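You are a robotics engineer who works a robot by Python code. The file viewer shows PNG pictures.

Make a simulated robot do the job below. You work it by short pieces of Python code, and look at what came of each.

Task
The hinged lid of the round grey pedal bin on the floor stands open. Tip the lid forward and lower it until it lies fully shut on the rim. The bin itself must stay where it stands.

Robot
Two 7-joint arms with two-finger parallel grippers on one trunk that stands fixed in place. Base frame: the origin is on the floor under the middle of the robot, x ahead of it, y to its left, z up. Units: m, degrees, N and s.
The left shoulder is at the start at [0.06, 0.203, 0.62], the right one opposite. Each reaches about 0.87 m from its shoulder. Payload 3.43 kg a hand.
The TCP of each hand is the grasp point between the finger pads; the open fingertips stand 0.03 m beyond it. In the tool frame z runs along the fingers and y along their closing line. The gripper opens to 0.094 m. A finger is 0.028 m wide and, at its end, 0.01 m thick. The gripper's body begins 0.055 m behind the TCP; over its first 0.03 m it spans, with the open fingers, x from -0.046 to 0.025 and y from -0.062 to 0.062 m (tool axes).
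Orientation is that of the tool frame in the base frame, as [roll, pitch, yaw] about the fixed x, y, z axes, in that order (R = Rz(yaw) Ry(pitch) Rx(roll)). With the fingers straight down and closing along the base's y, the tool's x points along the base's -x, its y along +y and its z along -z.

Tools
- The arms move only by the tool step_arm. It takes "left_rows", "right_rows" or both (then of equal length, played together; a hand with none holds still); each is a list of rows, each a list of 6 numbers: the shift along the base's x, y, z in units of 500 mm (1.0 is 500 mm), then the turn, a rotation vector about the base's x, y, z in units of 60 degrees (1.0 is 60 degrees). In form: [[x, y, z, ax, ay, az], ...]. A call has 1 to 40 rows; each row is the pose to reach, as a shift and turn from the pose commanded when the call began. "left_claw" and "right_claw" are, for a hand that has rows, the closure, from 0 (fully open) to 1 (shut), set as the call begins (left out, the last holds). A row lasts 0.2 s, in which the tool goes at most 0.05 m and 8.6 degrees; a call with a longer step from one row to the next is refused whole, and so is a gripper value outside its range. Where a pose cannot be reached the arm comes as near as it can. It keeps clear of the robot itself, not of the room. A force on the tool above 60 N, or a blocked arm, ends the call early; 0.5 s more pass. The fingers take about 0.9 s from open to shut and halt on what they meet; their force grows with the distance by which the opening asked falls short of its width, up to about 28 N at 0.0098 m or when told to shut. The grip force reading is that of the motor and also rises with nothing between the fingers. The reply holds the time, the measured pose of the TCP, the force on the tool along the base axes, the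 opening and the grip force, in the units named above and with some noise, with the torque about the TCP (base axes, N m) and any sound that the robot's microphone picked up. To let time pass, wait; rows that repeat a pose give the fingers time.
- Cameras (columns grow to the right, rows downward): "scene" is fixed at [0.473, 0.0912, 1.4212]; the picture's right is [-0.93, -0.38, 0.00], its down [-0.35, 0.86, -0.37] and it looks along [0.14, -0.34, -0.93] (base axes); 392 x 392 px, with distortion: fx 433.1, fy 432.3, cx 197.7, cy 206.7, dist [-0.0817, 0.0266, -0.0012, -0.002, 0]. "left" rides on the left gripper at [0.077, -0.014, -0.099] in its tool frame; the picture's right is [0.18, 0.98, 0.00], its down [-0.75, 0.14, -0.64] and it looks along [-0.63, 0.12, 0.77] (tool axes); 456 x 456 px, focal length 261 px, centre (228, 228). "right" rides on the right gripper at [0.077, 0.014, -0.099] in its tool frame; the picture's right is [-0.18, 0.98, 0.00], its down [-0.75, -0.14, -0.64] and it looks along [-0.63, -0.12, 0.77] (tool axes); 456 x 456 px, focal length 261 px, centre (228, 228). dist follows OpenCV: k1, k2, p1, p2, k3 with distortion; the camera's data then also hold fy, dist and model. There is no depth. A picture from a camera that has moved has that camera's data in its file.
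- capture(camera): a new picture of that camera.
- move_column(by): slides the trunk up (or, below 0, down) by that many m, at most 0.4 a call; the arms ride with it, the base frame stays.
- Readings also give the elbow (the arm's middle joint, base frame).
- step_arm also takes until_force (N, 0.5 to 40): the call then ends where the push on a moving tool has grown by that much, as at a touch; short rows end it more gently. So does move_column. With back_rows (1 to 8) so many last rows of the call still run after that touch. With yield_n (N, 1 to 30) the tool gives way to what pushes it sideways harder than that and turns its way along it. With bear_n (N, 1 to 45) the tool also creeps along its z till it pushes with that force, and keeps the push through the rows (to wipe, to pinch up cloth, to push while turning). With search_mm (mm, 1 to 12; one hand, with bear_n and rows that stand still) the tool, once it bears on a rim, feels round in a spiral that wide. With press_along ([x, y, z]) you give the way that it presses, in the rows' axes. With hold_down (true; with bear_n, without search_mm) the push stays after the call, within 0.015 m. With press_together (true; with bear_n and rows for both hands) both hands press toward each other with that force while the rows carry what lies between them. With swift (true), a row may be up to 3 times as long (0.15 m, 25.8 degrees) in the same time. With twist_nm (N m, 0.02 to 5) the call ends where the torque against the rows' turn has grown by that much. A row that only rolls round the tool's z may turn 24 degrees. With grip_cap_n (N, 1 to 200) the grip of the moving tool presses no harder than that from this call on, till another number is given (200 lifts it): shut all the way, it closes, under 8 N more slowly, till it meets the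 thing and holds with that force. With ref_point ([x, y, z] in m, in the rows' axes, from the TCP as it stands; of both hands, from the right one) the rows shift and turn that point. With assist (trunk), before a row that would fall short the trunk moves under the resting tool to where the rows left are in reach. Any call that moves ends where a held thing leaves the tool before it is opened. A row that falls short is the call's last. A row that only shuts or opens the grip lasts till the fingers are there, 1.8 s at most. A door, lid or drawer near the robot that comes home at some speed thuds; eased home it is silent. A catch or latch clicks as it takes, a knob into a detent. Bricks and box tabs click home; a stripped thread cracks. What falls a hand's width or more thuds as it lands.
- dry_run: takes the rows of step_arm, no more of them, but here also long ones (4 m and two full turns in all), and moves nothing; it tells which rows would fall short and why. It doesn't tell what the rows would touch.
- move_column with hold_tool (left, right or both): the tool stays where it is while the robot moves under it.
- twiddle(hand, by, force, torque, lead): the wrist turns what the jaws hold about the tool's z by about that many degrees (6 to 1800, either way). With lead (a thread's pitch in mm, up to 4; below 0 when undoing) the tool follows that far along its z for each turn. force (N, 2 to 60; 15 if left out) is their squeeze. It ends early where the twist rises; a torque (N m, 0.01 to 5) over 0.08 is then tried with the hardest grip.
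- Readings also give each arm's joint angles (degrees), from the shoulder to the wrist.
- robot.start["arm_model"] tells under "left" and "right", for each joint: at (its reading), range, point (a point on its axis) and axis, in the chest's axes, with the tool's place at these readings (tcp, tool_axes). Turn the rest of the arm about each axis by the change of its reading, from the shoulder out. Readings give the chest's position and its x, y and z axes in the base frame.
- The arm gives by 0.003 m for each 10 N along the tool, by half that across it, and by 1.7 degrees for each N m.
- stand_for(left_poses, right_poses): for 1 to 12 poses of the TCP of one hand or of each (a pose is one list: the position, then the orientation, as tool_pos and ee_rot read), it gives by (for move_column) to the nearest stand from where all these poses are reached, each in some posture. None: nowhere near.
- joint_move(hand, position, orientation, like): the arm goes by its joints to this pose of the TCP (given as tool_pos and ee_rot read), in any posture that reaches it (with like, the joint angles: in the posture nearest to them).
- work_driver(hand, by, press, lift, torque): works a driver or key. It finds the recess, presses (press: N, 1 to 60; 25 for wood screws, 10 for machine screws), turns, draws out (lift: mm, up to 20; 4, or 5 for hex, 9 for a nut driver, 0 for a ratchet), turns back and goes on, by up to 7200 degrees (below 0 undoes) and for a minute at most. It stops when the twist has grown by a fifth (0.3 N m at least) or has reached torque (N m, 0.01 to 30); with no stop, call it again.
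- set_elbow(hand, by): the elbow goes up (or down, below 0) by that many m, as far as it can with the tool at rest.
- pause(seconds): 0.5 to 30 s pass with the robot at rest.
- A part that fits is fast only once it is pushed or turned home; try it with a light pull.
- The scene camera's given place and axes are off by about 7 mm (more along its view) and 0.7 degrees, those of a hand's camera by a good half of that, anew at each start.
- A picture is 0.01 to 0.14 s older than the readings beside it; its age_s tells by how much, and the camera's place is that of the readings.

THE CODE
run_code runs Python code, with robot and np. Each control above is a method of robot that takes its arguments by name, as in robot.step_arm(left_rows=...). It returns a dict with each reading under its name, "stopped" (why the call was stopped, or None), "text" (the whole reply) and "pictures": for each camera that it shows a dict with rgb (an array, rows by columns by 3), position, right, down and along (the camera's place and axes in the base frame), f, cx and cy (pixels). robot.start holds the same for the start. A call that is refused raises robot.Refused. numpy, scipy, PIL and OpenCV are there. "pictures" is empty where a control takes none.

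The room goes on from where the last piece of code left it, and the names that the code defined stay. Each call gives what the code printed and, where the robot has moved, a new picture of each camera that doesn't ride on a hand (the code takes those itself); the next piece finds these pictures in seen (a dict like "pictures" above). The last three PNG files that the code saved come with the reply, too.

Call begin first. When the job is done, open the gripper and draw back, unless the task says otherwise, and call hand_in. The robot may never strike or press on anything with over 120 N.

Request:
begin()

```text
The code runs in /workdir/runs/start0.
time_s: 0.0
left_tool_pos: [0.4379, 0.1044, 0.825]
left_ee_rot: [-180.0, -0.1, -179.9]
left_ft_force: [-0.6, -0.3, 0.3]
left_moment: [0.01, 0.01, 0.0]
left_gripper_width: 0.094
left_grasp_force: 0.1
left_joint angles: [-28.9, 15.4, 3.7, 75.4, -18.1, 99.8, 31.2]
left_elbow: [0.1697, 0.2518, 0.9431]
right_tool_pos: [0.3389, -0.2968, 0.8585]
right_ee_rot: [180.0, -0.1, 180.0]
right_ft_force: [-0.9, 0.4, 0.9]
right_moment: [0.0, 0.0, 0.01]
right_gripper_width: 0.0941
right_grasp_force: 0.0
right_joint angles: [10.3, -9.3, 18.8, 86.0, -17.5, 105.0, 4.0]
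right_elbow: [0.0418, -0.3052, 0.9534]
trunk travel left (down, up): [-0.175, 0.075]
chest position: [0.0008, -0.0014, 0.6184]
chest axes: [[1.0, 0.0, -0.0017], [0.0, 1.0, 0.0005], [0.0017, -0.0005, 1.0]]
at 0 s; pictures: scene
```

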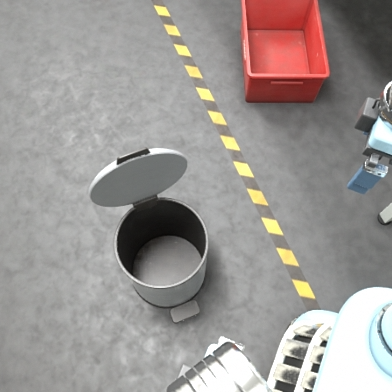

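```python
import cv2
from PIL import Image
print({k:v for k,v in robot.start.items() if k not in('pictures','text')})
def save(p,name,s=2):
    im=Image.fromarray(np.asarray(p['rgb']).astype(np.uint8)); im=im.resize((im.width*s,im.height*s),Image.LANCZOS); im.save(name)
P={}
for c in ['scene','left','right']:
    r=robot.capture(camera=c)
    p=r['pictures'][c]; P[c]=p
    print(c,{k:v for k,v in p.items() if k!='rgb'})
    save(p,c+'.png',3 if c=='scene' else 2)
```

```text
{'stopped': None, 'time_s': 0.0, 'left_tool_pos': [0.4379, 0.1044, 0.825], 'left_ee_rot': [-180.0, -0.1, -179.9], 'left_ft_force': [-0.6, -0.3, 0.3], 'left_moment': [0.01, 0.01, 0.0], 'left_gripper_width': 0.094, 'left_grasp_force': 0.1, 'left_joint angles': [-28.9, 15.4, 3.7, 75.4, -18.1, 99.8, 31.2], 'left_elbow': [0.1697, 0.2518, 0.9431], 'right_tool_pos': [0.3389, -0.2968, 0.8585], 'right_ee_rot': [180.0, -0.1, 180.0], 'right_ft_force': [-0.9, 0.4, 0.9], 'right_moment': [0.0, 0.0, 0.01], 'right_gripper_width': 0.0941, 'right_grasp_force': 0.0, 'right_joint angles': [10.3, -9.3, 18.8, 86.0, -17.5, 105.0, 4.0], 'right_elbow': [0.0418, -0.3052, 0.9534], 'trunk travel left (down, up)': [-0.175, 0.075], 'chest position': [0.0008, -0.0014, 0.6184], 'chest axes': [[1.0, 0.0, -0.0017], [0.0, 1.0, 0.0005], [0.0017, -0.0005, 1.0]], 'arm_model': {'left': {'at': [-28.94, 15.44, 3.73, 75.4, -18.07, 99.83, 31.19], 'range': [[-129.0, 129.0], [-84.0, 118.0], [-147.0, 147.0], [2.0, 147.0], [-164.0, 164.0], [-115.0, 115.0], [-172.0, 172.0]], 'point': [[0.0592, 0.1475, -0.151], [0.059, 0.2031, 0.0011], [0.0828, 0.2247, 0.0989], [0.168, 0.2539, 0.3246], [0.2541, 0.215, 0.3763], [0.4356, 0.1051, 0.4136], [0.4358, 0.1051, 0.3436]], 'axis': [[-0.0016, 0.3434, 0.9392], [0.4844, 0.8219, -0.2997], [-0.2314, -0.21, -0.9499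], [0.5383, 0.7857, -0.3048], [-0.8425, 0.5101, -0.1729], [0.5178, 0.8555, 0.0008], [-0.0024, 0.0005, 1.0]], 'slides': [False, False, False, False, False, False, False], 'tcp': [0.4361, 0.105, 0.2085], 'tool_axes': [[-1.0, 0.0, -0.0024], [0.0, 1.0, -0.0005], [0.0024, -0.0005, -1.0]]}, 'right': {'at': [10.3, -9.32, 18.81, 86.01, -17.46, 105.05, 3.96], 'range': [[-129.0, 129.0], [-84.0, 118.0], [-147.0, 147.0], [2.0, 147.0], [-164.0, 164.0], [-115.0, 115.0], [-172.0, 172.0]], 'point': [[0.0592, -0.1471, -0.1508], [0.059, -0.2025, 0.0013], [0.0424, -0.2345, 0.0977], [0.0394, -0.3059, 0.33], [0.1287, -0.3107, 0.3901], [0.3361, -0.2963, 0.4465], [0.3363, -0.2963, 0.3765]], 'axis': [[0.0016, 0.3424, -0.9396], [0.1783, 0.9244, 0.3372], [-0.1608, -0.3107, 0.9368], [-0.1442, 0.9464, 0.2891], [0.9628, 0.0668, 0.2617], [-0.0691, 0.9976, -0.0005], [0.0022, -0.0003, -1.0]], 'slides': [False, False, False, False, False, False, False], 'tcp': [0.3366, -0.2964, 0.2415], 'tool_axes': [[-1.0, 0.0, -0.0022], [0.0, 1.0, -0.0003], [0.0022, -0.0003, -1.0]]}}}
scene {'position': array([0.473 , 0.0912, 1.4212]), 'right': array([-0.9258, -0.378 ,  0.    ]), 'down': array([-0.3508,  0.8593, -0.3721]), 'along': array([ 0.1406, -0.3445, -0.9282]), 'f': 433.1, 'cx': 197.7, 'cy': 206.7, 'fy': 432.3, 'dist': array([-0.0817,  0.0266, -0.0012, -0.002 ,  0.    ]), 'model': 'radial', 'age_s': 0.022}
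left {'position': array([0.3622, 0.0905, 0.925 ]), 'right': array([-1.839e-01,  9.829e-01,  4.000e-04]), 'down': array([0.7538, 0.1408, 0.6419]), 'along': array([ 0.6309,  0.1183, -0.7668]), 'f': 260.6, 'cx': 228.0, 'cy': 228.0, 'age_s': 0.045}
right {'position': array([ 0.2627, -0.2826,  0.958 ]), 'right': array([0.1843, 0.9829, 0.001 ]), 'down': array([ 0.7536, -0.1419,  0.6418]), 'along': array([ 0.631 , -0.1174, -0.7669]), 'f': 260.6, 'cx': 228.0, 'cy': 228.0, 'age_s': 0.045}
at 0 s; pictures: scene.png, left.png, right.png
```

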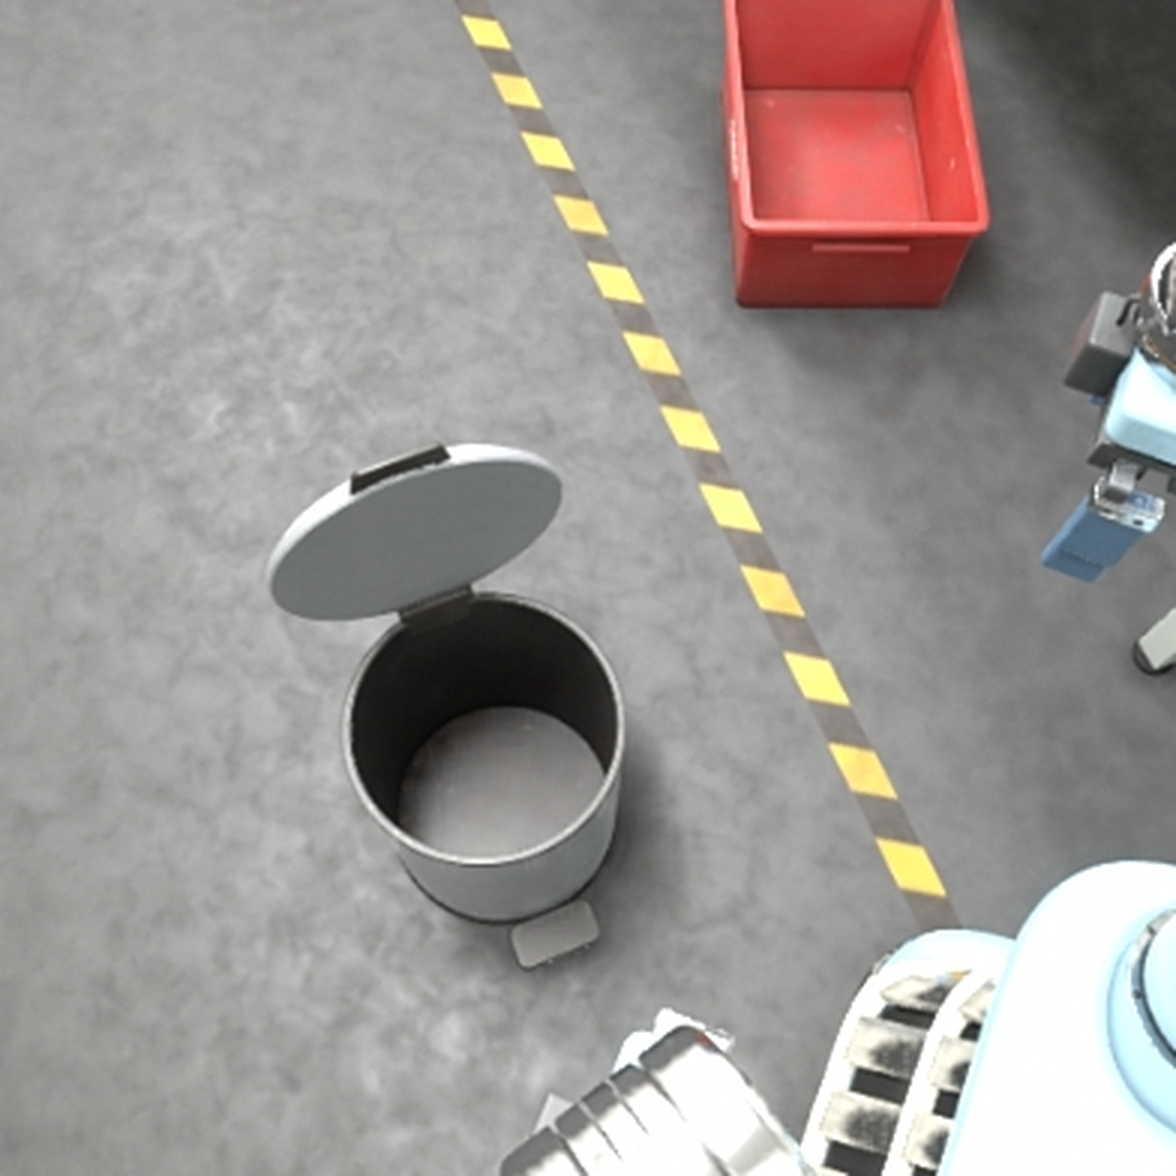

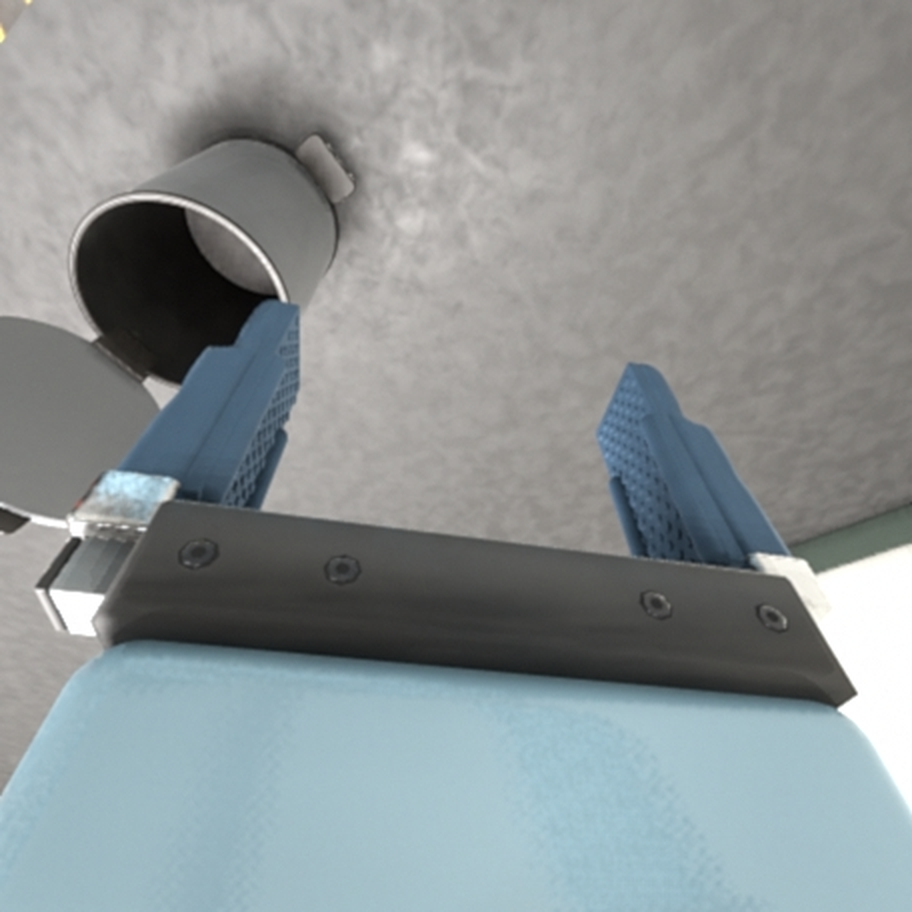

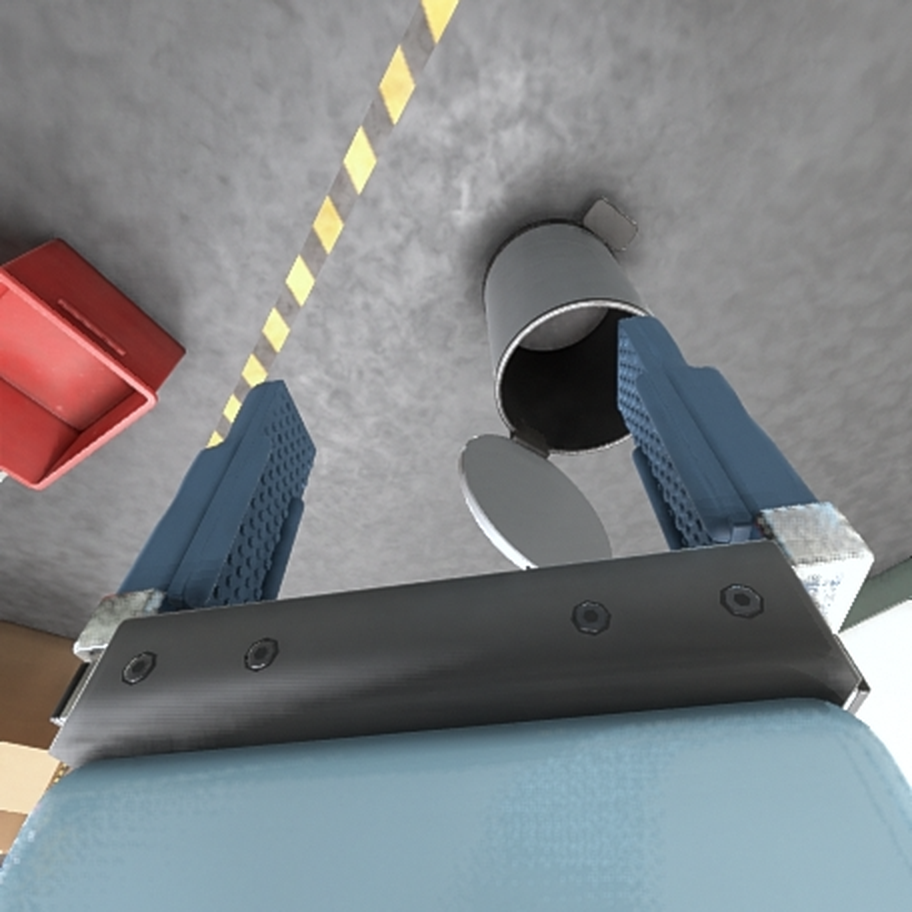

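```python
def crop(p,box,name,s):
    im=Image.fromarray(np.asarray(p['rgb']).astype(np.uint8)).crop(box); im=im.resize((im.width*s,im.height*s),Image.BICUBIC); im.save(name)
def ray(p,u,v):
    if 'dist' in p:
        K=np.array([[p['f'],0,p['cx']],[0,p['fy'],p['cy']],[0,0,1]])
        x,y=cv2.undistortPoints(np.array([[[u,v]]],float),K,np.array(p['dist']))[0,0]
    else:
        x,y=(u-p['cx'])/p['f'],(v-p['cy'])/p['f']
    d=x*np.array(p['right'])+y*np.array(p['down'])+np.array(p['along'])
    return np.array(p['position']),d/np.linalg.norm(d)
def proj(p,X):
    X=np.atleast_2d(X)-np.array(p['position'])
    x=X@p['right']/(X@p['along']); y=X@p['down']/(X@p['along'])
    if 'dist' in p:
        k1,k2,p1,p2,k3=p['dist']; r2=x*x+y*y; f=1+k1*r2+k2*r2*r2
        x,y=x*f+2*p1*x*y+p2*(r2+2*x*x), y*f+p1*(r2+2*y*y)+2*p2*x*y
        return np.c_[p['cx']+p['f']*x,p['cy']+p['fy']*y]
    return np.c_[p['cx']+p['f']*x,p['cy']+p['f']*y]
def tri(obs):
    A=np.zeros((3,3));b=np.zeros(3);R=[ray(*o) for o in obs]
    for o,d in R:
        M=np.eye(3)-np.outer(d,d);A+=M;b+=M@o
    X=np.linalg.solve(A,b)
    return X.round(4),[round(float(np.linalg.norm(np.cross(X-o,d))),4) for o,d in R]
def onz(p,u,v,z):
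    o,d=ray(p,u,v); return o+d*(z-o[2])/d[2]
S,L,R=P['scene'],P['left'],P['right']
print(tri([(S,400/3,613/3),(L,150/2,378/2),(R,548/2,452/2)]))
print(tri([(S,472/3,589/3),(L,100/2,335/2),(R,512/2,432/2)]))
print('pedal',tri([(S,555/3,933/3),(L,326/2,167/2),(R,611/2,223/2)]))
crop(S,(80,135,220,335),'c1.png',6)
crop(L,(0,55,190,285),'c2.png',5)
crop(R,(215,90,345,300),'c3.png',5)
```

```text
(array([ 0.7967, -0.2427,  0.3336]), [0.0106, 0.0052, 0.0066])
(array([ 0.7464, -0.2922,  0.3317]), [0.0086, 0.0065, 0.0055])
pedal (array([ 0.5772, -0.0753,  0.0191]), [0.0109, 0.0061, 0.0062])
at 0 s; pictures: c1.png, c2.png, c3.png
```

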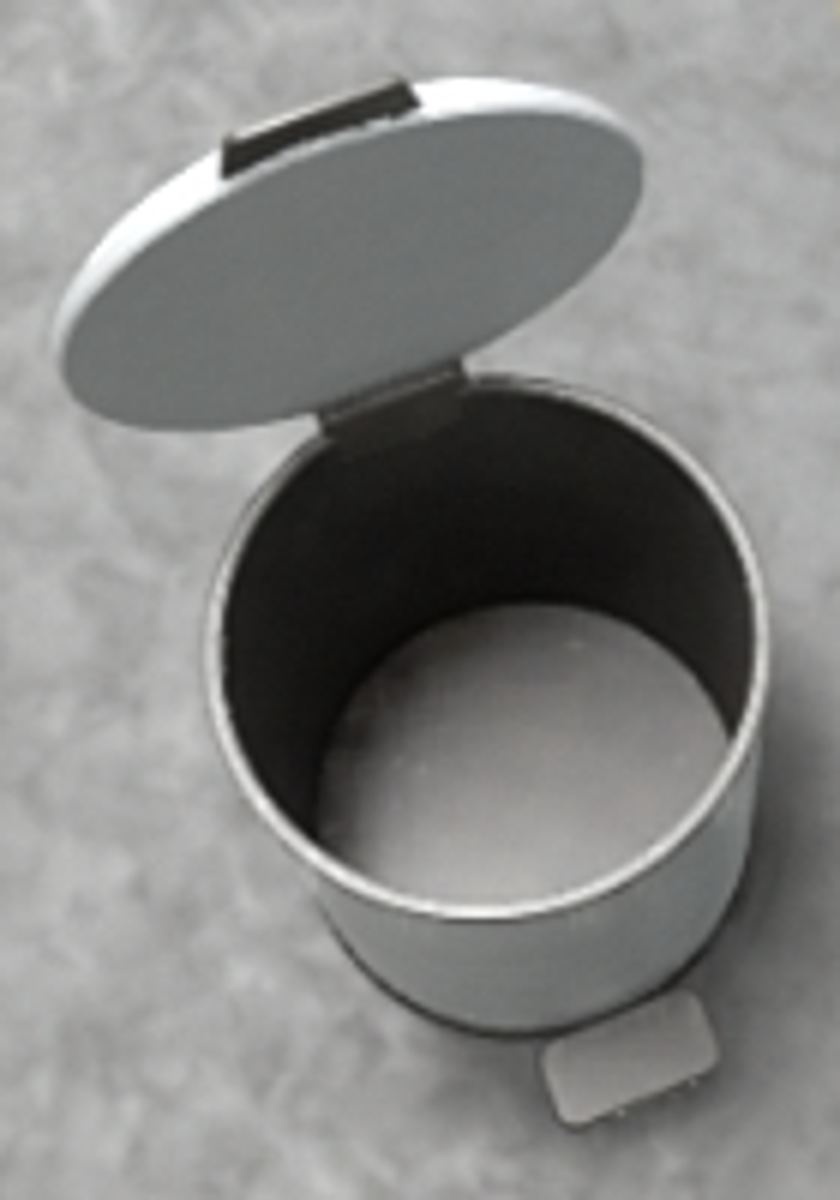

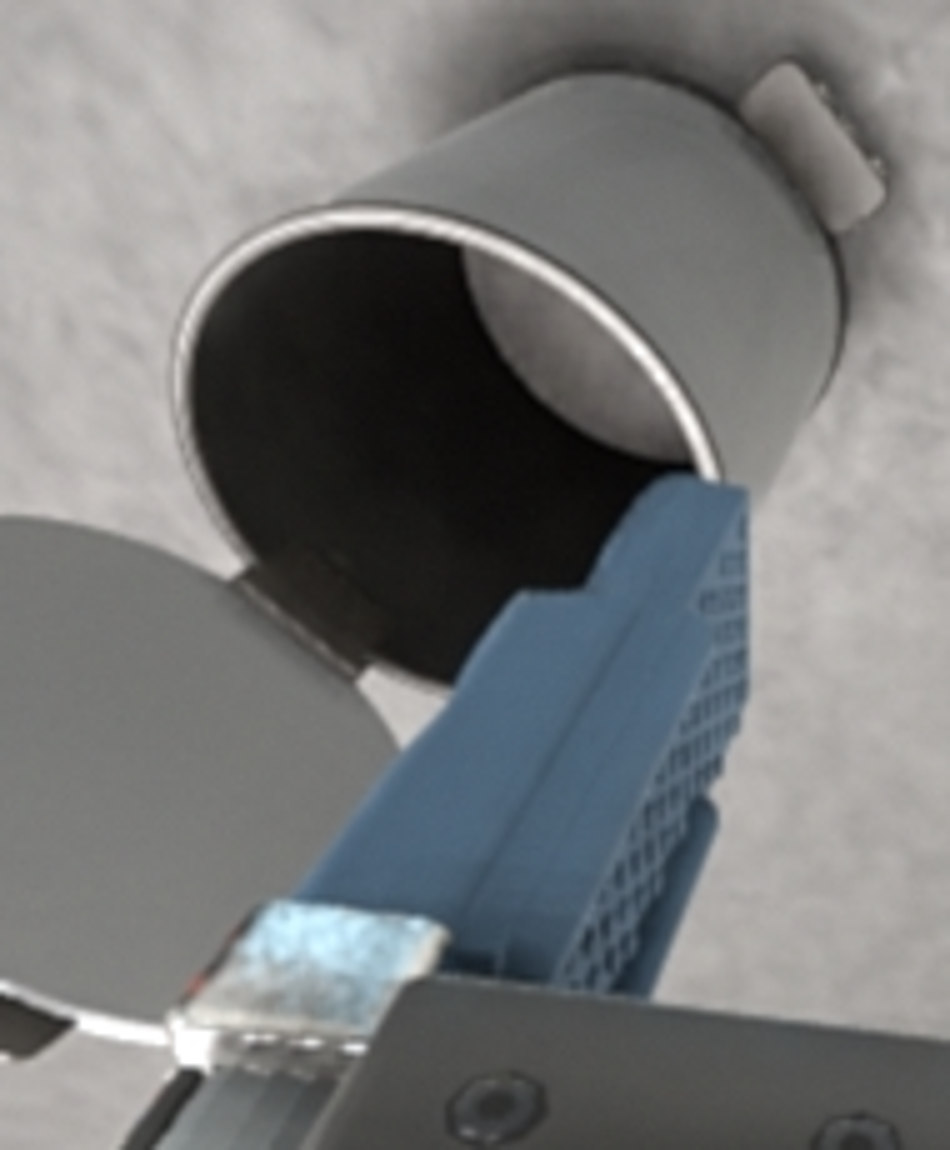

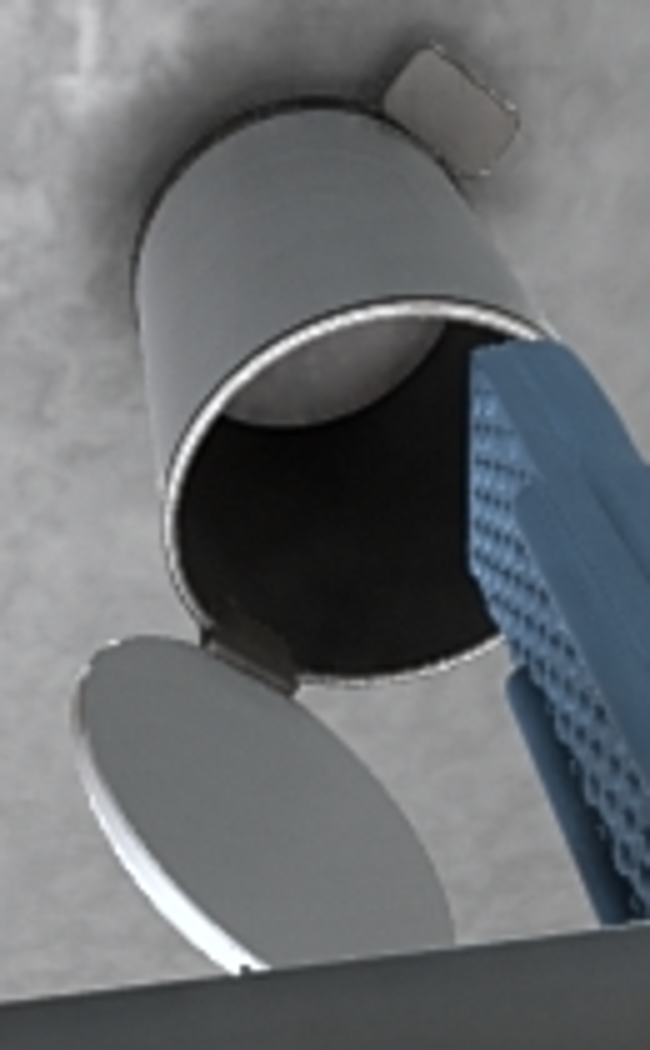

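```python
from scipy.optimize import least_squares
def cv(pts,box,s): return (np.array(pts,float)+0.5)/s-0.5+np.array(box)
rimS=cv([(213,660),(233,555),(290,470),(510,383),(640,418),(730,510),(762,640),(735,755),(640,865),(490,912),(350,880),(255,790)],(80,135),6)
rimL=cv([(182,370),(215,280),(290,228),(370,215),(470,235),(580,295),(660,375),(708,465),(195,470),(235,550)],(0,55),5)
rimR=cv([(171,520),(195,440),(250,368),(330,320),(420,306),(500,322),(185,600),(350,681),(440,668)],(215,90),5)
lidS=cv([(62,365),(90,295),(160,225),(250,175),(430,120),(520,110),(610,125),(643,175),(615,245),(540,315),(260,423),(170,430),(90,408)],(80,135),6)
lidL=cv([(20,515),(120,533),(220,578),(360,685),(400,745),(80,1010),(160,1020),(5,980)],(0,55),5)
lidR=cv([(130,636),(92,660),(82,720),(110,800),(170,880),(260,960),(200,645),(310,710),(390,800),(440,885),(455,935)],(215,90),5)
def rays(p,pts):
    r=[ray(p,*q) for q in pts]; return np.array([a for a,b in r]),np.array([b for a,b in r])
def circ_res(c,n,r,obs):
    out=[]
    e1=np.cross(n,[0.3,0.7,0.1]);e1/=np.linalg.norm(e1);e2=np.cross(n,e1)
    t=np.linspace(0,2*np.pi,1500); X=c+r*(np.outer(np.cos(t),e1)+np.outer(np.sin(t),e2))
    for p,pts in obs:
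        uv=proj(p,X)
        for q in pts:
            i=np.argmin(np.linalg.norm(uv-q,axis=1)); tg=uv[(i+1)%1499]-uv[i%1499]; tg/=np.linalg.norm(tg)
            d=q-uv[i]; out.append(tg[0]*d[1]-tg[1]*d[0])
    return np.array(out)
for name,orim,olid in [('all',[(S,rimS),(L,rimL),(R,rimR)],[(S,lidS),(L,lidL),(R,lidR)]),('hands',[(L,rimL),(R,rimR)],[(L,lidL),(R,lidR)])]:
    f=least_squares(lambda x:circ_res(x[:3],np.array([0,0,1.]),x[3],orim),[0.69,-0.19,0.32,0.12],diff_step=1e-4)
    print(name,'rim',f.x.round(4),np.abs(f.fun).mean())
    def nrm(a,b): return np.array([np.cos(a)*np.cos(b),np.sin(a)*np.cos(b),np.sin(b)])
    g=least_squares(lambda x:circ_res(x[:3],nrm(x[4],x[5]),x[3],olid),[0.8,-0.29,0.45,0.12,np.radians(135),0.2],diff_step=1e-4)
    print('lid',g.x[:4].round(4),np.degrees(g.x[4:]),np.abs(g.fun).mean())
```

```text
all rim [ 0.6871 -0.1847  0.3261  0.1229] 1.307180322907631
lid [ 0.7747 -0.2698  0.4557  0.1253] [134.66342086  -1.5909093 ] 1.3993811848974964
hands rim [ 0.679  -0.1786  0.3373  0.1215] 0.3618490406814786
lid [ 0.7618 -0.2652  0.466   0.1231] [135.69394659  -1.99496468] 0.4191569838796121
at 0 s; pictures: none, as the robot has not moved
```

```python
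from scipy.spatial.transform import Rotation as Rot
last=robot.pause(seconds=0.5)
def pose(h,r=None):
    r=r or last
    return np.array(r[h+'_tool_pos']),Rot.from_euler('xyz',r[h+'_ee_rot'],degrees=True).as_matrix()
def eul(M): return Rot.from_matrix(M).as_euler('xyz',degrees=True)
def rows_for(h,ways,step=0.03,ang=6):
    p0,R0=pose(h); rows=[]; pp,RR=p0,R0
    for p,M in ways:
        p=np.array(p,float); rv=Rot.from_matrix(M@RR.T).as_rotvec()
        n=max(1,int(np.ceil(max(np.linalg.norm(p-pp)/step,np.degrees(np.linalg.norm(rv))/ang))))
        for i in range(1,n+1):
            q=pp+(p-pp)*i/n; Mi=Rot.from_rotvec(rv*i/n).as_matrix()@RR
            rows.append(list((q-p0)/0.5)+list(np.degrees(Rot.from_matrix(Mi@R0.T).as_rotvec())/60))
        pp,RR=p,M
    return [[float(v) for v in r] for r in rows]
def show(r,h):
    print('t',r['time_s'],'stop',r['stopped'],{k[len(h)+1:]:r[k] for k in r if k.startswith(h+'_')})
def go(h,ways,step=0.03,ang=6,claw=None,hold=0,**kw):
    global last
    rows=rows_for(h,ways,step,ang); rows+= [rows[-1]]*hold
    a={h+'_rows':rows}
    if claw is not None: a[h+'_claw']=claw
    last=robot.step_arm(**a,**kw); show(last,h); return last
def dry(h,ways,step=0.05,ang=8):
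    r=robot.dry_run(**{h+'_rows':rows_for(h,ways,step,ang)}); print(r['text']); return r
C=np.array([0.683,-0.181,0.333]); yaw=np.radians(135)
F=np.array([np.cos(yaw),np.sin(yaw),0]); Z=np.array([0,0,1.]); A=np.cross(F,Z)
H=C-0.125*F+0.005*Z
def frame(th):
    t=np.radians(th); u=np.cos(t)*F+np.sin(t)*Z; n=np.sin(t)*F-np.cos(t)*Z  # u: hinge->tip ; n: inner-face normal
    return u,n
def gp(th,rad,phi,aoff=0,noff=0,back=0):
    u,n=frame(th); ph=np.radians(phi)
    z=-np.cos(ph)*u+np.sin(ph)*A; y=n; x=np.cross(y,z)
    return H+rad*u+aoff*A+noff*n-back*z, np.c_[x,y,z]
for phi in [30,45,60]:
    ps=[list(gp(th,0.275,phi,-0.02)[0])+list(eul(gp(th,0.275,phi)[1])) for th in [90,75,60,45,30,15,0]]
    ps=[[float(v) for v in p] for p in ps]
    print(phi, robot.stand_for(right_poses=ps)['text'])
for phi in [30,45,60]:
    print(phi); dry('right',[gp(90,0.275,phi,-0.02,back=0.1)]+[gp(th,0.275,phi,-0.02) for th in [90,75,60,45,30,15,0]])
```

```text
30 by: None
45 by: None
60 by: 0.0
30
right hand would fall short: row 9 (row 9: the arm is stretched; short by 0.008 m and 1.0 degrees; another posture of the arm reaches the last pose; with assist the robot looks for a place from which the rows are in reach)
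45
every row is in reach
60
every row is in reach
at 1 s; pictures: scene
```

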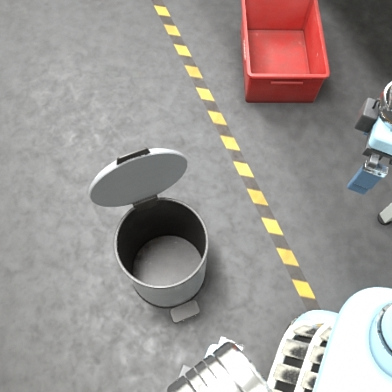

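```python
def cap(c,name=None,s=2):
    p=robot.capture(camera=c)['pictures'][c]
    if name: save(p,name,s)
    return p
go('right',[gp(90,0.275,55,-0.02,back=0.2)],hold=2)
R1=cap('right','r1.png')
```

```text
t 4.3 stop None {'tool_pos': [0.6412, -0.3994, 0.7295], 'ee_rot': [-179.7, 54.9, -135.0], 'ft_force': [-0.2, -0.5, -1.1], 'mean force': [0.17, -0.35, 0.31], 'moment': [-0.03, -0.02, 0.02], 'gripper_width': 0.0941, 'grasp_force': 0.0, 'joint angles': [29.8, 27.9, 8.0, 62.3, 32.6, 66.1, -82.6], 'elbow': [0.2312, -0.3861, 0.8581]}
at 4 s; pictures: scene, r1.png
```

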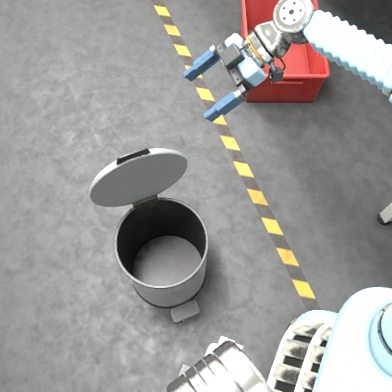

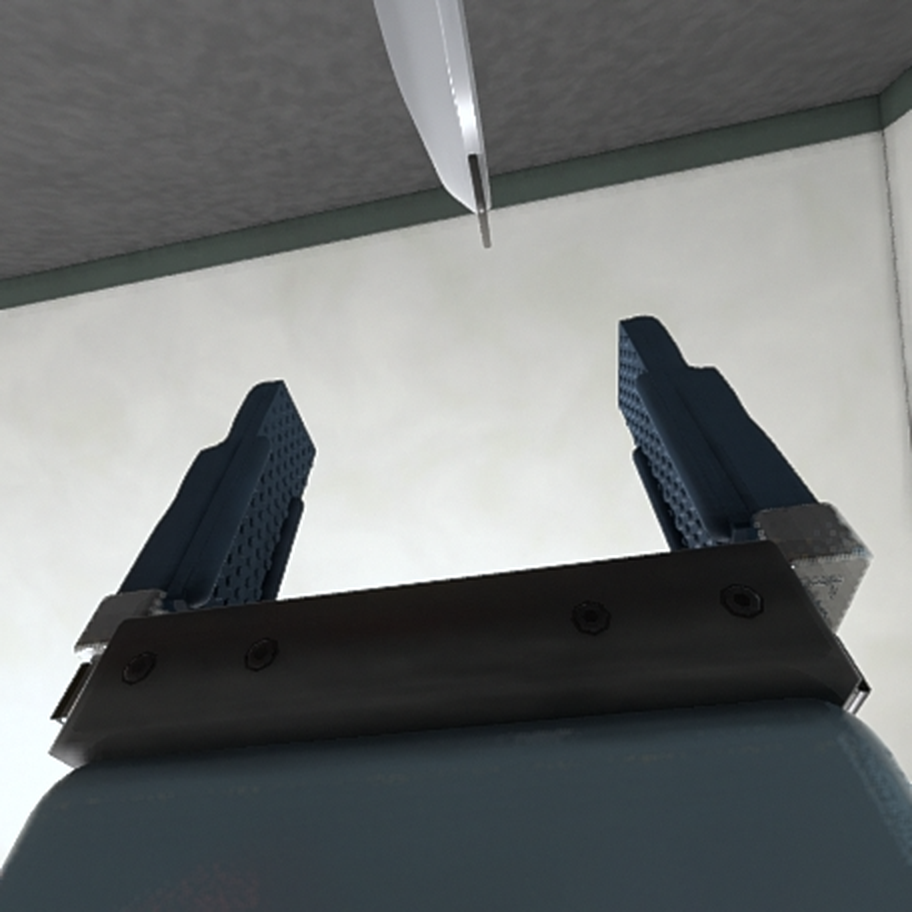

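```python
p,_=pose('right')
go('right',[(p,gp(90,0.275,10)[1])],hold=2)
R2=cap('right','r2.png')
# a view from the front-right side of the lid
M=Rot.from_euler('z',-45,degrees=True).as_matrix()@gp(90,0.275,25)[1]
dry('right',[([0.58,-0.25,0.72],M)])
go('right',[([0.58,-0.25,0.72],M)],hold=2)
R3=cap('right','r3.png')
```

```text
t 6.6 stop None {'tool_pos': [0.6391, -0.3986, 0.7296], 'ee_rot': [179.7, 15.7, -135.2], 'ft_force': [0.2, 1.0, -1.0], 'moment': [-0.01, 0.0, -0.02], 'gripper_width': 0.0941, 'grasp_force': 0.1, 'joint angles': [10.8, 49.2, -8.3, 14.4, 1.0, 103.7, -62.0], 'elbow': [0.3362, -0.3233, 0.7849]}
every row is in reach
t 8.7 stop None {'tool_pos': [0.5802, -0.2493, 0.7198], 'ee_rot': [-179.8, 25.0, -179.8], 'ft_force': [-0.3, -0.7, 0.9], 'mean force': [-0.2, 0.18, -0.11], 'moment': [0.01, -0.01, -0.01], 'gripper_width': 0.0941, 'grasp_force': 0.0, 'joint angles': [-22.2, 14.7, -18.5, 89.5, -19.9, 53.7, 9.1], 'elbow': [0.1747, -0.2825, 0.9376]}
at 9 s; pictures: scene, r2.png, r3.png
```

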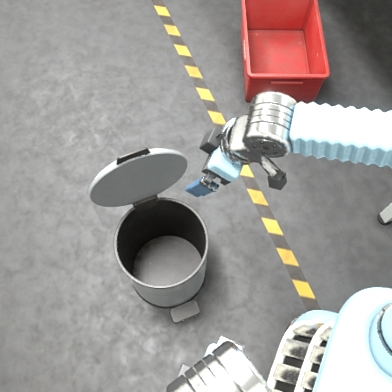

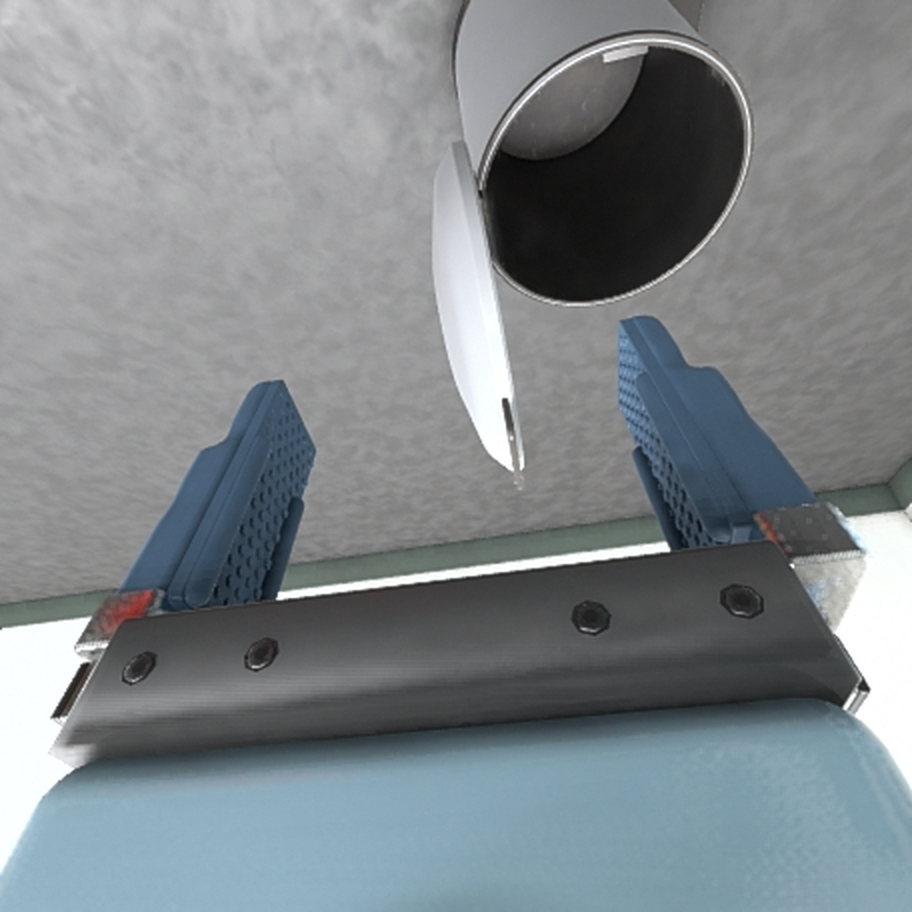

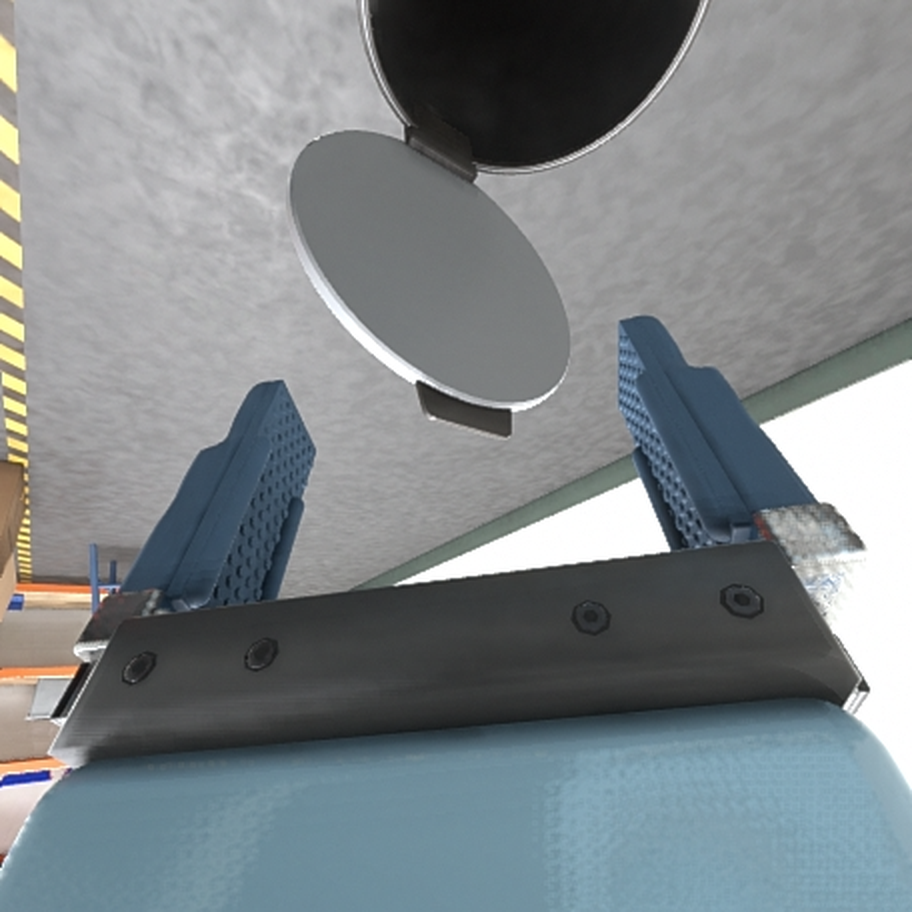

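```python
M=Rot.from_euler('z',-80,degrees=True).as_matrix()@gp(90,0.275,20)[1]
dry('right',[([0.60,-0.17,0.64],M)])
go('right',[([0.60,-0.17,0.64],M)],hold=2)
R4=cap('right','r4.png')
crop(R3,(135,45,305,230),'c1.png',6)
crop(R2,(205,5,385,255),'c2.png',5)
```

```text
every row is in reach
t 11.0 stop None {'tool_pos': [0.6008, -0.1723, 0.6383], 'ee_rot': [-179.8, 20.0, 145.2], 'ft_force': [0.7, 0.8, 0.4], 'mean force': [-0.24, 0.37, -0.14], 'moment': [0.03, 0.01, 0.03], 'gripper_width': 0.0941, 'grasp_force': 0.1, 'joint angles': [-34.3, 31.6, -26.1, 86.3, -24.9, 56.7, 57.1], 'elbow': [0.2417, -0.1995, 0.9138]}
at 11 s; pictures: scene, r4.png, c1.png, c2.png
```

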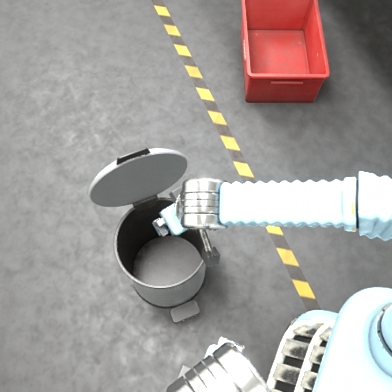

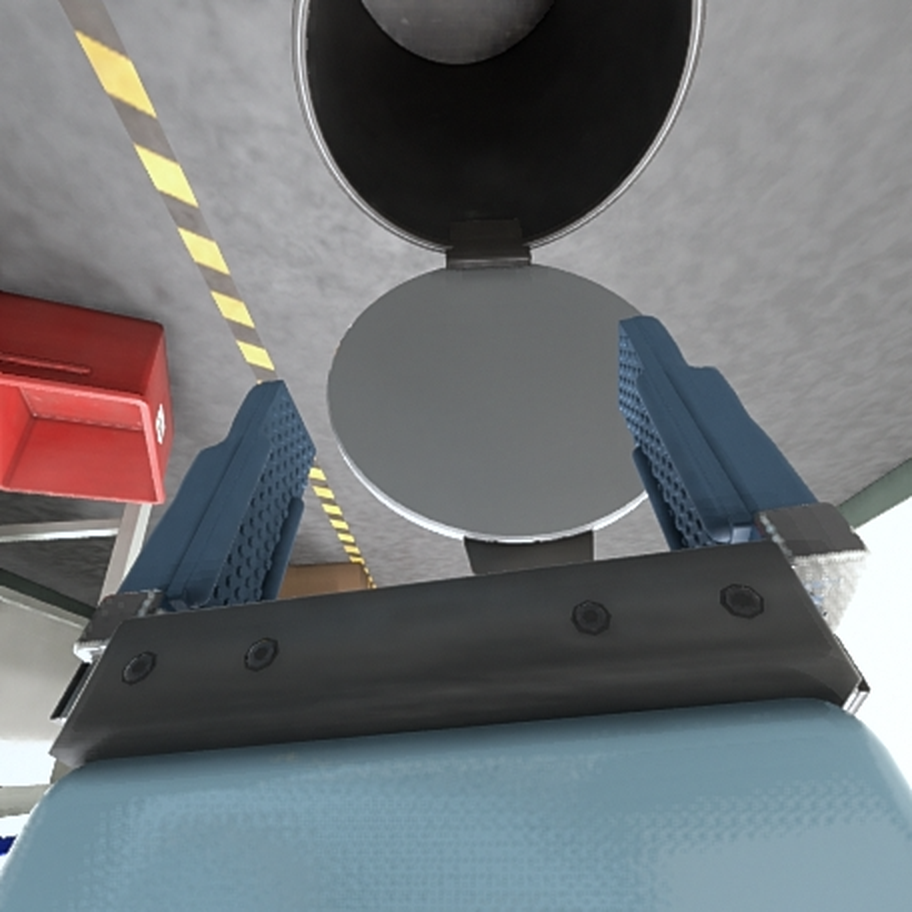

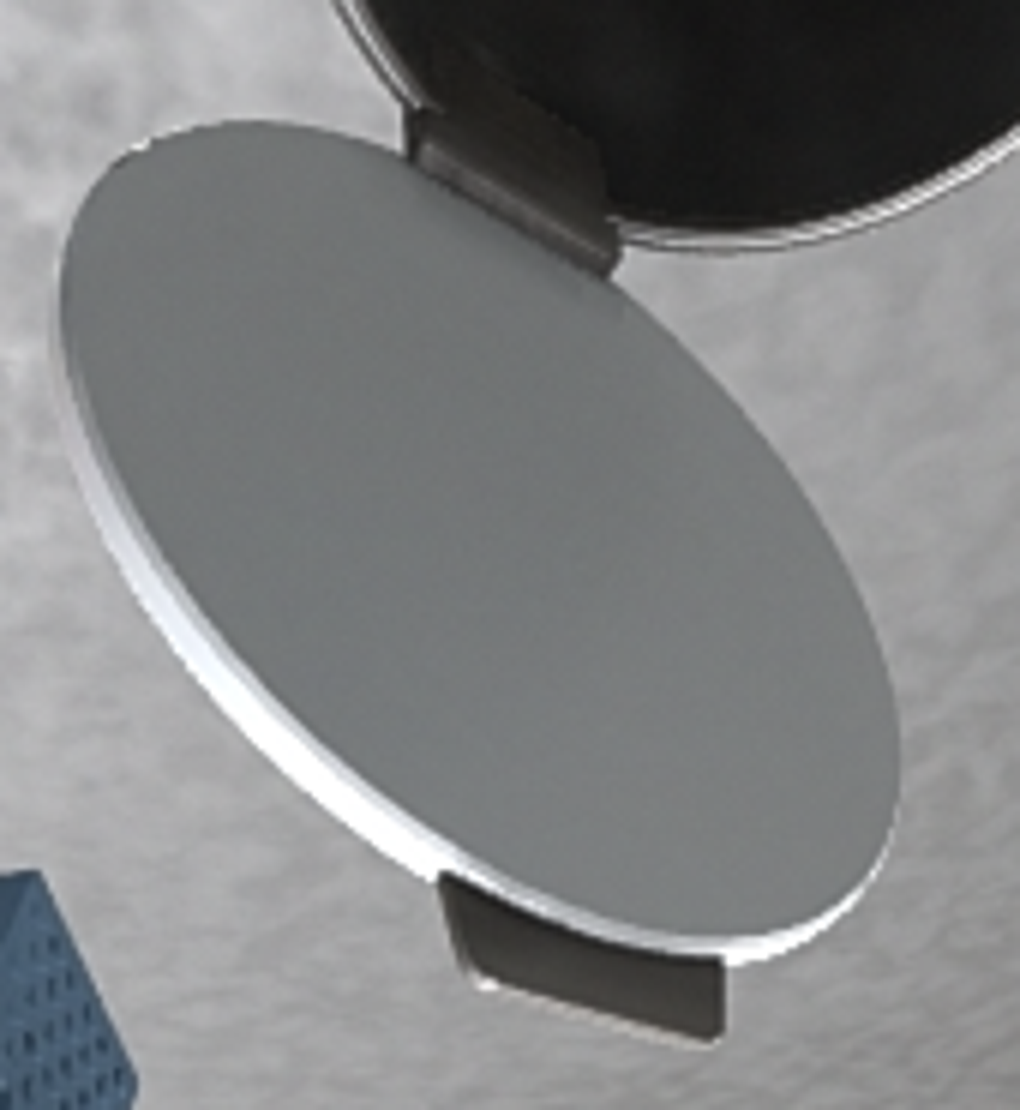

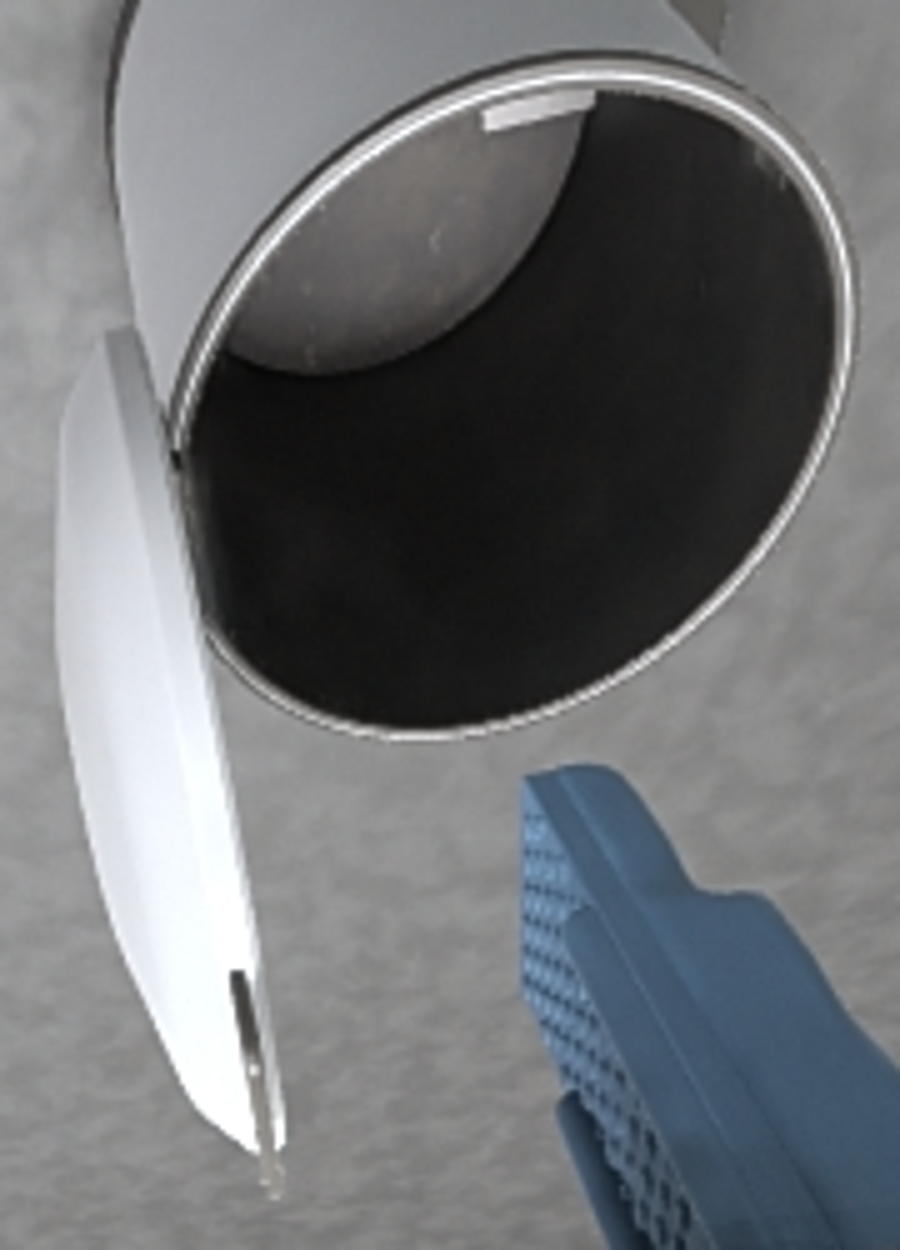

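```python
rimR2=cv([(180,435),(225,310),(310,195),(440,108),(600,72),(730,100),(815,185),(846,310),(820,450),(740,580),(600,690),(430,736),(300,708),(225,655)],(205,5),5)
rimR3=cv([(345,5),(385,72),(660,238),(760,243),(880,213),(1000,145)],(135,45),6)
rimR4=cv([(299,30),(310,105),(345,182),(410,238),(570,230),(640,172),(685,90),(699,20)],(0,0),2)
lidR3=cv([(250,121),(150,142),(85,200),(62,300),(90,420),(170,570),(290,730),(420,850),(560,915),(700,936),(820,910),(885,840),(900,750),(865,610),(780,460),(680,340),(340,134)],(135,45),6)
lidR4=cv([(329,395),(345,335),(395,286),(440,268),(560,271),(610,294),(350,462),(410,510),(470,533),(530,538),(590,526),(635,499)],(0,0),2)
lidR2=cv([(134,328),(287,1130)],(205,5),5)
f=least_squares(lambda x:circ_res(x[:3],np.array([0,0,1.]),x[3],[(R,rimR),(R2,rimR2),(R3,rimR3),(R4,rimR4)]),[0.69,-0.19,0.32,0.12],diff_step=1e-4)
print('rim',f.x.round(4),np.abs(f.fun).mean())
g=least_squares(lambda x:circ_res(x[:3],nrm(x[4],x[5]),x[3],[(R,lidR),(R3,lidR3),(R4,lidR4),(L,lidL)]),[0.77,-0.27,0.46,0.12,np.radians(135),0.02],diff_step=1e-4)
print('lid',g.x[:4].round(4),np.degrees(g.x[4:]),np.abs(g.fun).mean())
def c1(x,y): return cv([(x,y)],(135,45),6)[0]
def c2(x,y): return cv([(x,y)],(205,5),5)[0]
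def h2(x,y): return cv([(x,y)],(0,0),2)[0]
pts={
'tab base near':tri([(R3,*c1(440,875)),(R2,*c2(238,972)),(R4,*h2(465,538)),(R1,*h2(473,156))]),
'tab base far':tri([(R3,*c1(724,957)),(R4,*h2(593,532))]),
'tab tip near':tri([(R3,*c1(472,988)),(R2,*c2(256,1072))]),
'tab tip far':tri([(R3,*c1(724,1045)),(R2,*c2(275,1196)),(R1,*h2(488,246))]),
'hinge near':tri([(R3,*c1(412,152)),(R4,*h2(446,263)),(R2,*c2(175,460))]),
'hinge far':tri([(R3,*c1(618,268)),(R4,*h2(531,261))]),
}
C=f.x[:3].copy()
for k,(X,e) in pts.items(): print(k,X,e,'f,a,z',round((X-C)@F,4),round((X-C)@A,4),round(X[2]-C[2],4))
X=g.x[:3];print('lid c f,a,z',(X-C)@F,(X-C)@A,X[2]-C[2])
```

```text
rim [ 0.6735 -0.1819  0.3503  0.1177] 0.838896266125788
lid [ 0.7571 -0.2656  0.4747  0.122 ] [135.39405667  -1.61637949] 0.8737239950458888
tab base near [ 0.7314 -0.2903  0.5966] [0.0013, 0.0008, 0.0022, 0.0018] f,a,z -0.1176 -0.0358 0.2463
tab base far [ 0.7833 -0.2369  0.5953] [0.0001, 0.0001] f,a,z -0.1166 0.0387 0.245
tab tip near [ 0.7338 -0.2863  0.6234] [0.001, 0.001] f,a,z -0.1165 -0.0312 0.2731
tab tip far [ 0.781  -0.2397  0.6196] [0.0006, 0.0003, 0.0008] f,a,z -0.1169 0.0351 0.2693
hinge near [ 0.7298 -0.2879  0.3649] [0.0027, 0.0024, 0.0007] f,a,z -0.1148 -0.0352 0.0146
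hinge far [ 0.7793 -0.2401  0.3623] [0.001, 0.001] f,a,z -0.116 0.0336 0.012
lid c f,a,z -0.11831480848644445 -7.753054423746546e-05 0.12431227329521727
at 11 s; pictures: none, as the robot has not moved
```

```python
def adj(p,d):
    B=np.c_[p['right'],p['down'],p['along']]; q=dict(p)
    q['position']=np.array(p['position'])+B@d[:3]; B2=B@Rot.from_rotvec(d[3:]).as_matrix()
    q['right'],q['down'],q['along']=B2.T; return q
baseS=cv([(322,920),(380,995),(460,1032),(540,1036),(720,930),(752,860)],(80,135),6)
baseR=cv([(131,290),(145,215),(200,140),(280,100),(350,98)],(215,90),5)
baseL=cv([(570,72),(640,70),(720,100),(845,290),(840,350)],(0,55),5)
def cs(x,y): return cv([(x,y)],(80,135),6)[0]
PT={'tbn':[('r',R3,c1(440,875)),('r',R2,c2(238,972)),('r',R4,h2(465,538)),('r',R1,h2(473,156)),('s',S,cs(420,103))],
'tbf':[('r',R3,c1(724,957)),('r',R4,h2(593,532)),('s',S,cs(222,177))],
'ttn':[('r',R3,c1(472,988)),('r',R2,c2(256,1072)),('s',S,cs(404,77))],
'ttf':[('r',R3,c1(724,1045)),('r',R2,c2(275,1196)),('r',R1,h2(488,246)),('s',S,cs(224,137))],
'hn':[('r',R3,c1(412,152)),('r',R4,h2(446,263)),('s',S,cs(461,362)),('l',L,cv([(232,580)],(0,55),5)[0])],
'hf':[('r',R3,c1(618,268)),('r',R4,h2(531,261)),('s',S,cs(319,417)),('l',L,cv([(360,676)],(0,55),5)[0])]}
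x0=np.r_[f.x,g.x,0.12,np.zeros(18),np.concatenate([v[0] for v in pts.values()])]
def res(x):
    D={'r':x[11:17],'l':x[17:23],'s':x[23:29]}
    a=lambda k,p: adj(p,D[k])
    o=[circ_res(x[:3],Z,x[3],[(a('r',R),rimR),(a('r',R2),rimR2),(a('r',R3),rimR3),(a('r',R4),rimR4),(a('l',L),rimL),(a('s',S),rimS)]),
       circ_res(x[4:7],nrm(x[8],x[9]),x[7],[(a('r',R),lidR),(a('r',R3),lidR3),(a('r',R4),lidR4),(a('l',L),lidL),(a('s',S),lidS)]),
       circ_res(np.r_[x[:2],0.005],Z,x[10],[(a('r',R),baseR),(a('l',L),baseL),(a('s',S),baseS)])]
    for i,(k,ob) in enumerate(PT.items()):
        for c,p,q in ob: o.append((proj(a(c,p),x[29+3*i:32+3*i])[0]-q)*0.6)
    o=[v/0.6 for v in o]
    for k,(sp,sa) in {'r':(.003,.3),'l':(.003,.3),'s':(.007,.6)}.items():
        o.append(D[k][:3]/sp); o.append(D[k][3:]/np.radians(sa))
    return np.concatenate(o)
def jac(x):
    r0=res(x);J=np.zeros((len(r0),len(x)))
    for i in range(len(x)):
        y=x.copy();y[i]+=2e-4;J[:,i]=(res(y)-r0)/2e-4
    return J
b=least_squares(res,x0,jac=jac,max_nfev=12,loss='soft_l1');x=b.x
print(np.abs(b.fun).mean(),'rim',x[:4].round(4),'lid',x[4:8].round(4),np.degrees(x[8:10]),'base r',x[10])
for i,k in enumerate('rls'): print(k,x[11+6*i:14+6*i].round(4),np.degrees(x[14+6*i:17+6*i]).round(2))
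DD={'right':x[11:17],'left':x[17:23],'scene':x[23:29]}
C=x[:3].copy()
for i,k in enumerate(PT): X=x[29+3*i:32+3*i]; print(k,X.round(4),'f,a,z',round((X-C)@F,4),round((X-C)@A,4),round(X[2]-C[2],4))
X=x[4:7];print('lid c f,a,z',(X-C)@F,(X-C)@A,X[2]-C[2])
```

```text
0.593764836033373 rim [ 0.6721 -0.1774  0.3434  0.1198] lid [ 0.7567 -0.2629  0.4711  0.1232] [134.86187993  -1.72492134] base r 0.12465975728069208
r [ 0.0004 -0.0046 -0.0028] [-0.06  0.08  0.36]
l [-0.0004  0.0031 -0.0065] [0.2  0.16 0.2 ]
s [ 0.0014  0.004  -0.0044] [-0.35  0.56 -0.36]
tbn [ 0.73   -0.2887  0.5924] f,a,z -0.1197 -0.0378 0.2489
tbf [ 0.7835 -0.235   0.5918] f,a,z -0.1195 0.0381 0.2484
ttn [ 0.7324 -0.2851  0.6188] f,a,z -0.1188 -0.0335 0.2753
ttf [ 0.7799 -0.2382  0.6155] f,a,z -0.1192 0.0332 0.2721
hn [ 0.7333 -0.2875  0.3534] f,a,z -0.1212 -0.0346 0.0099
hf [ 0.7798 -0.2371  0.356 ] f,a,z -0.1184 0.0339 0.0126
lid c f,a,z -0.12033326765197469 -0.0007065007030478893 0.12767474169507842
at 11 s; pictures: none, as the robot has not moved
```

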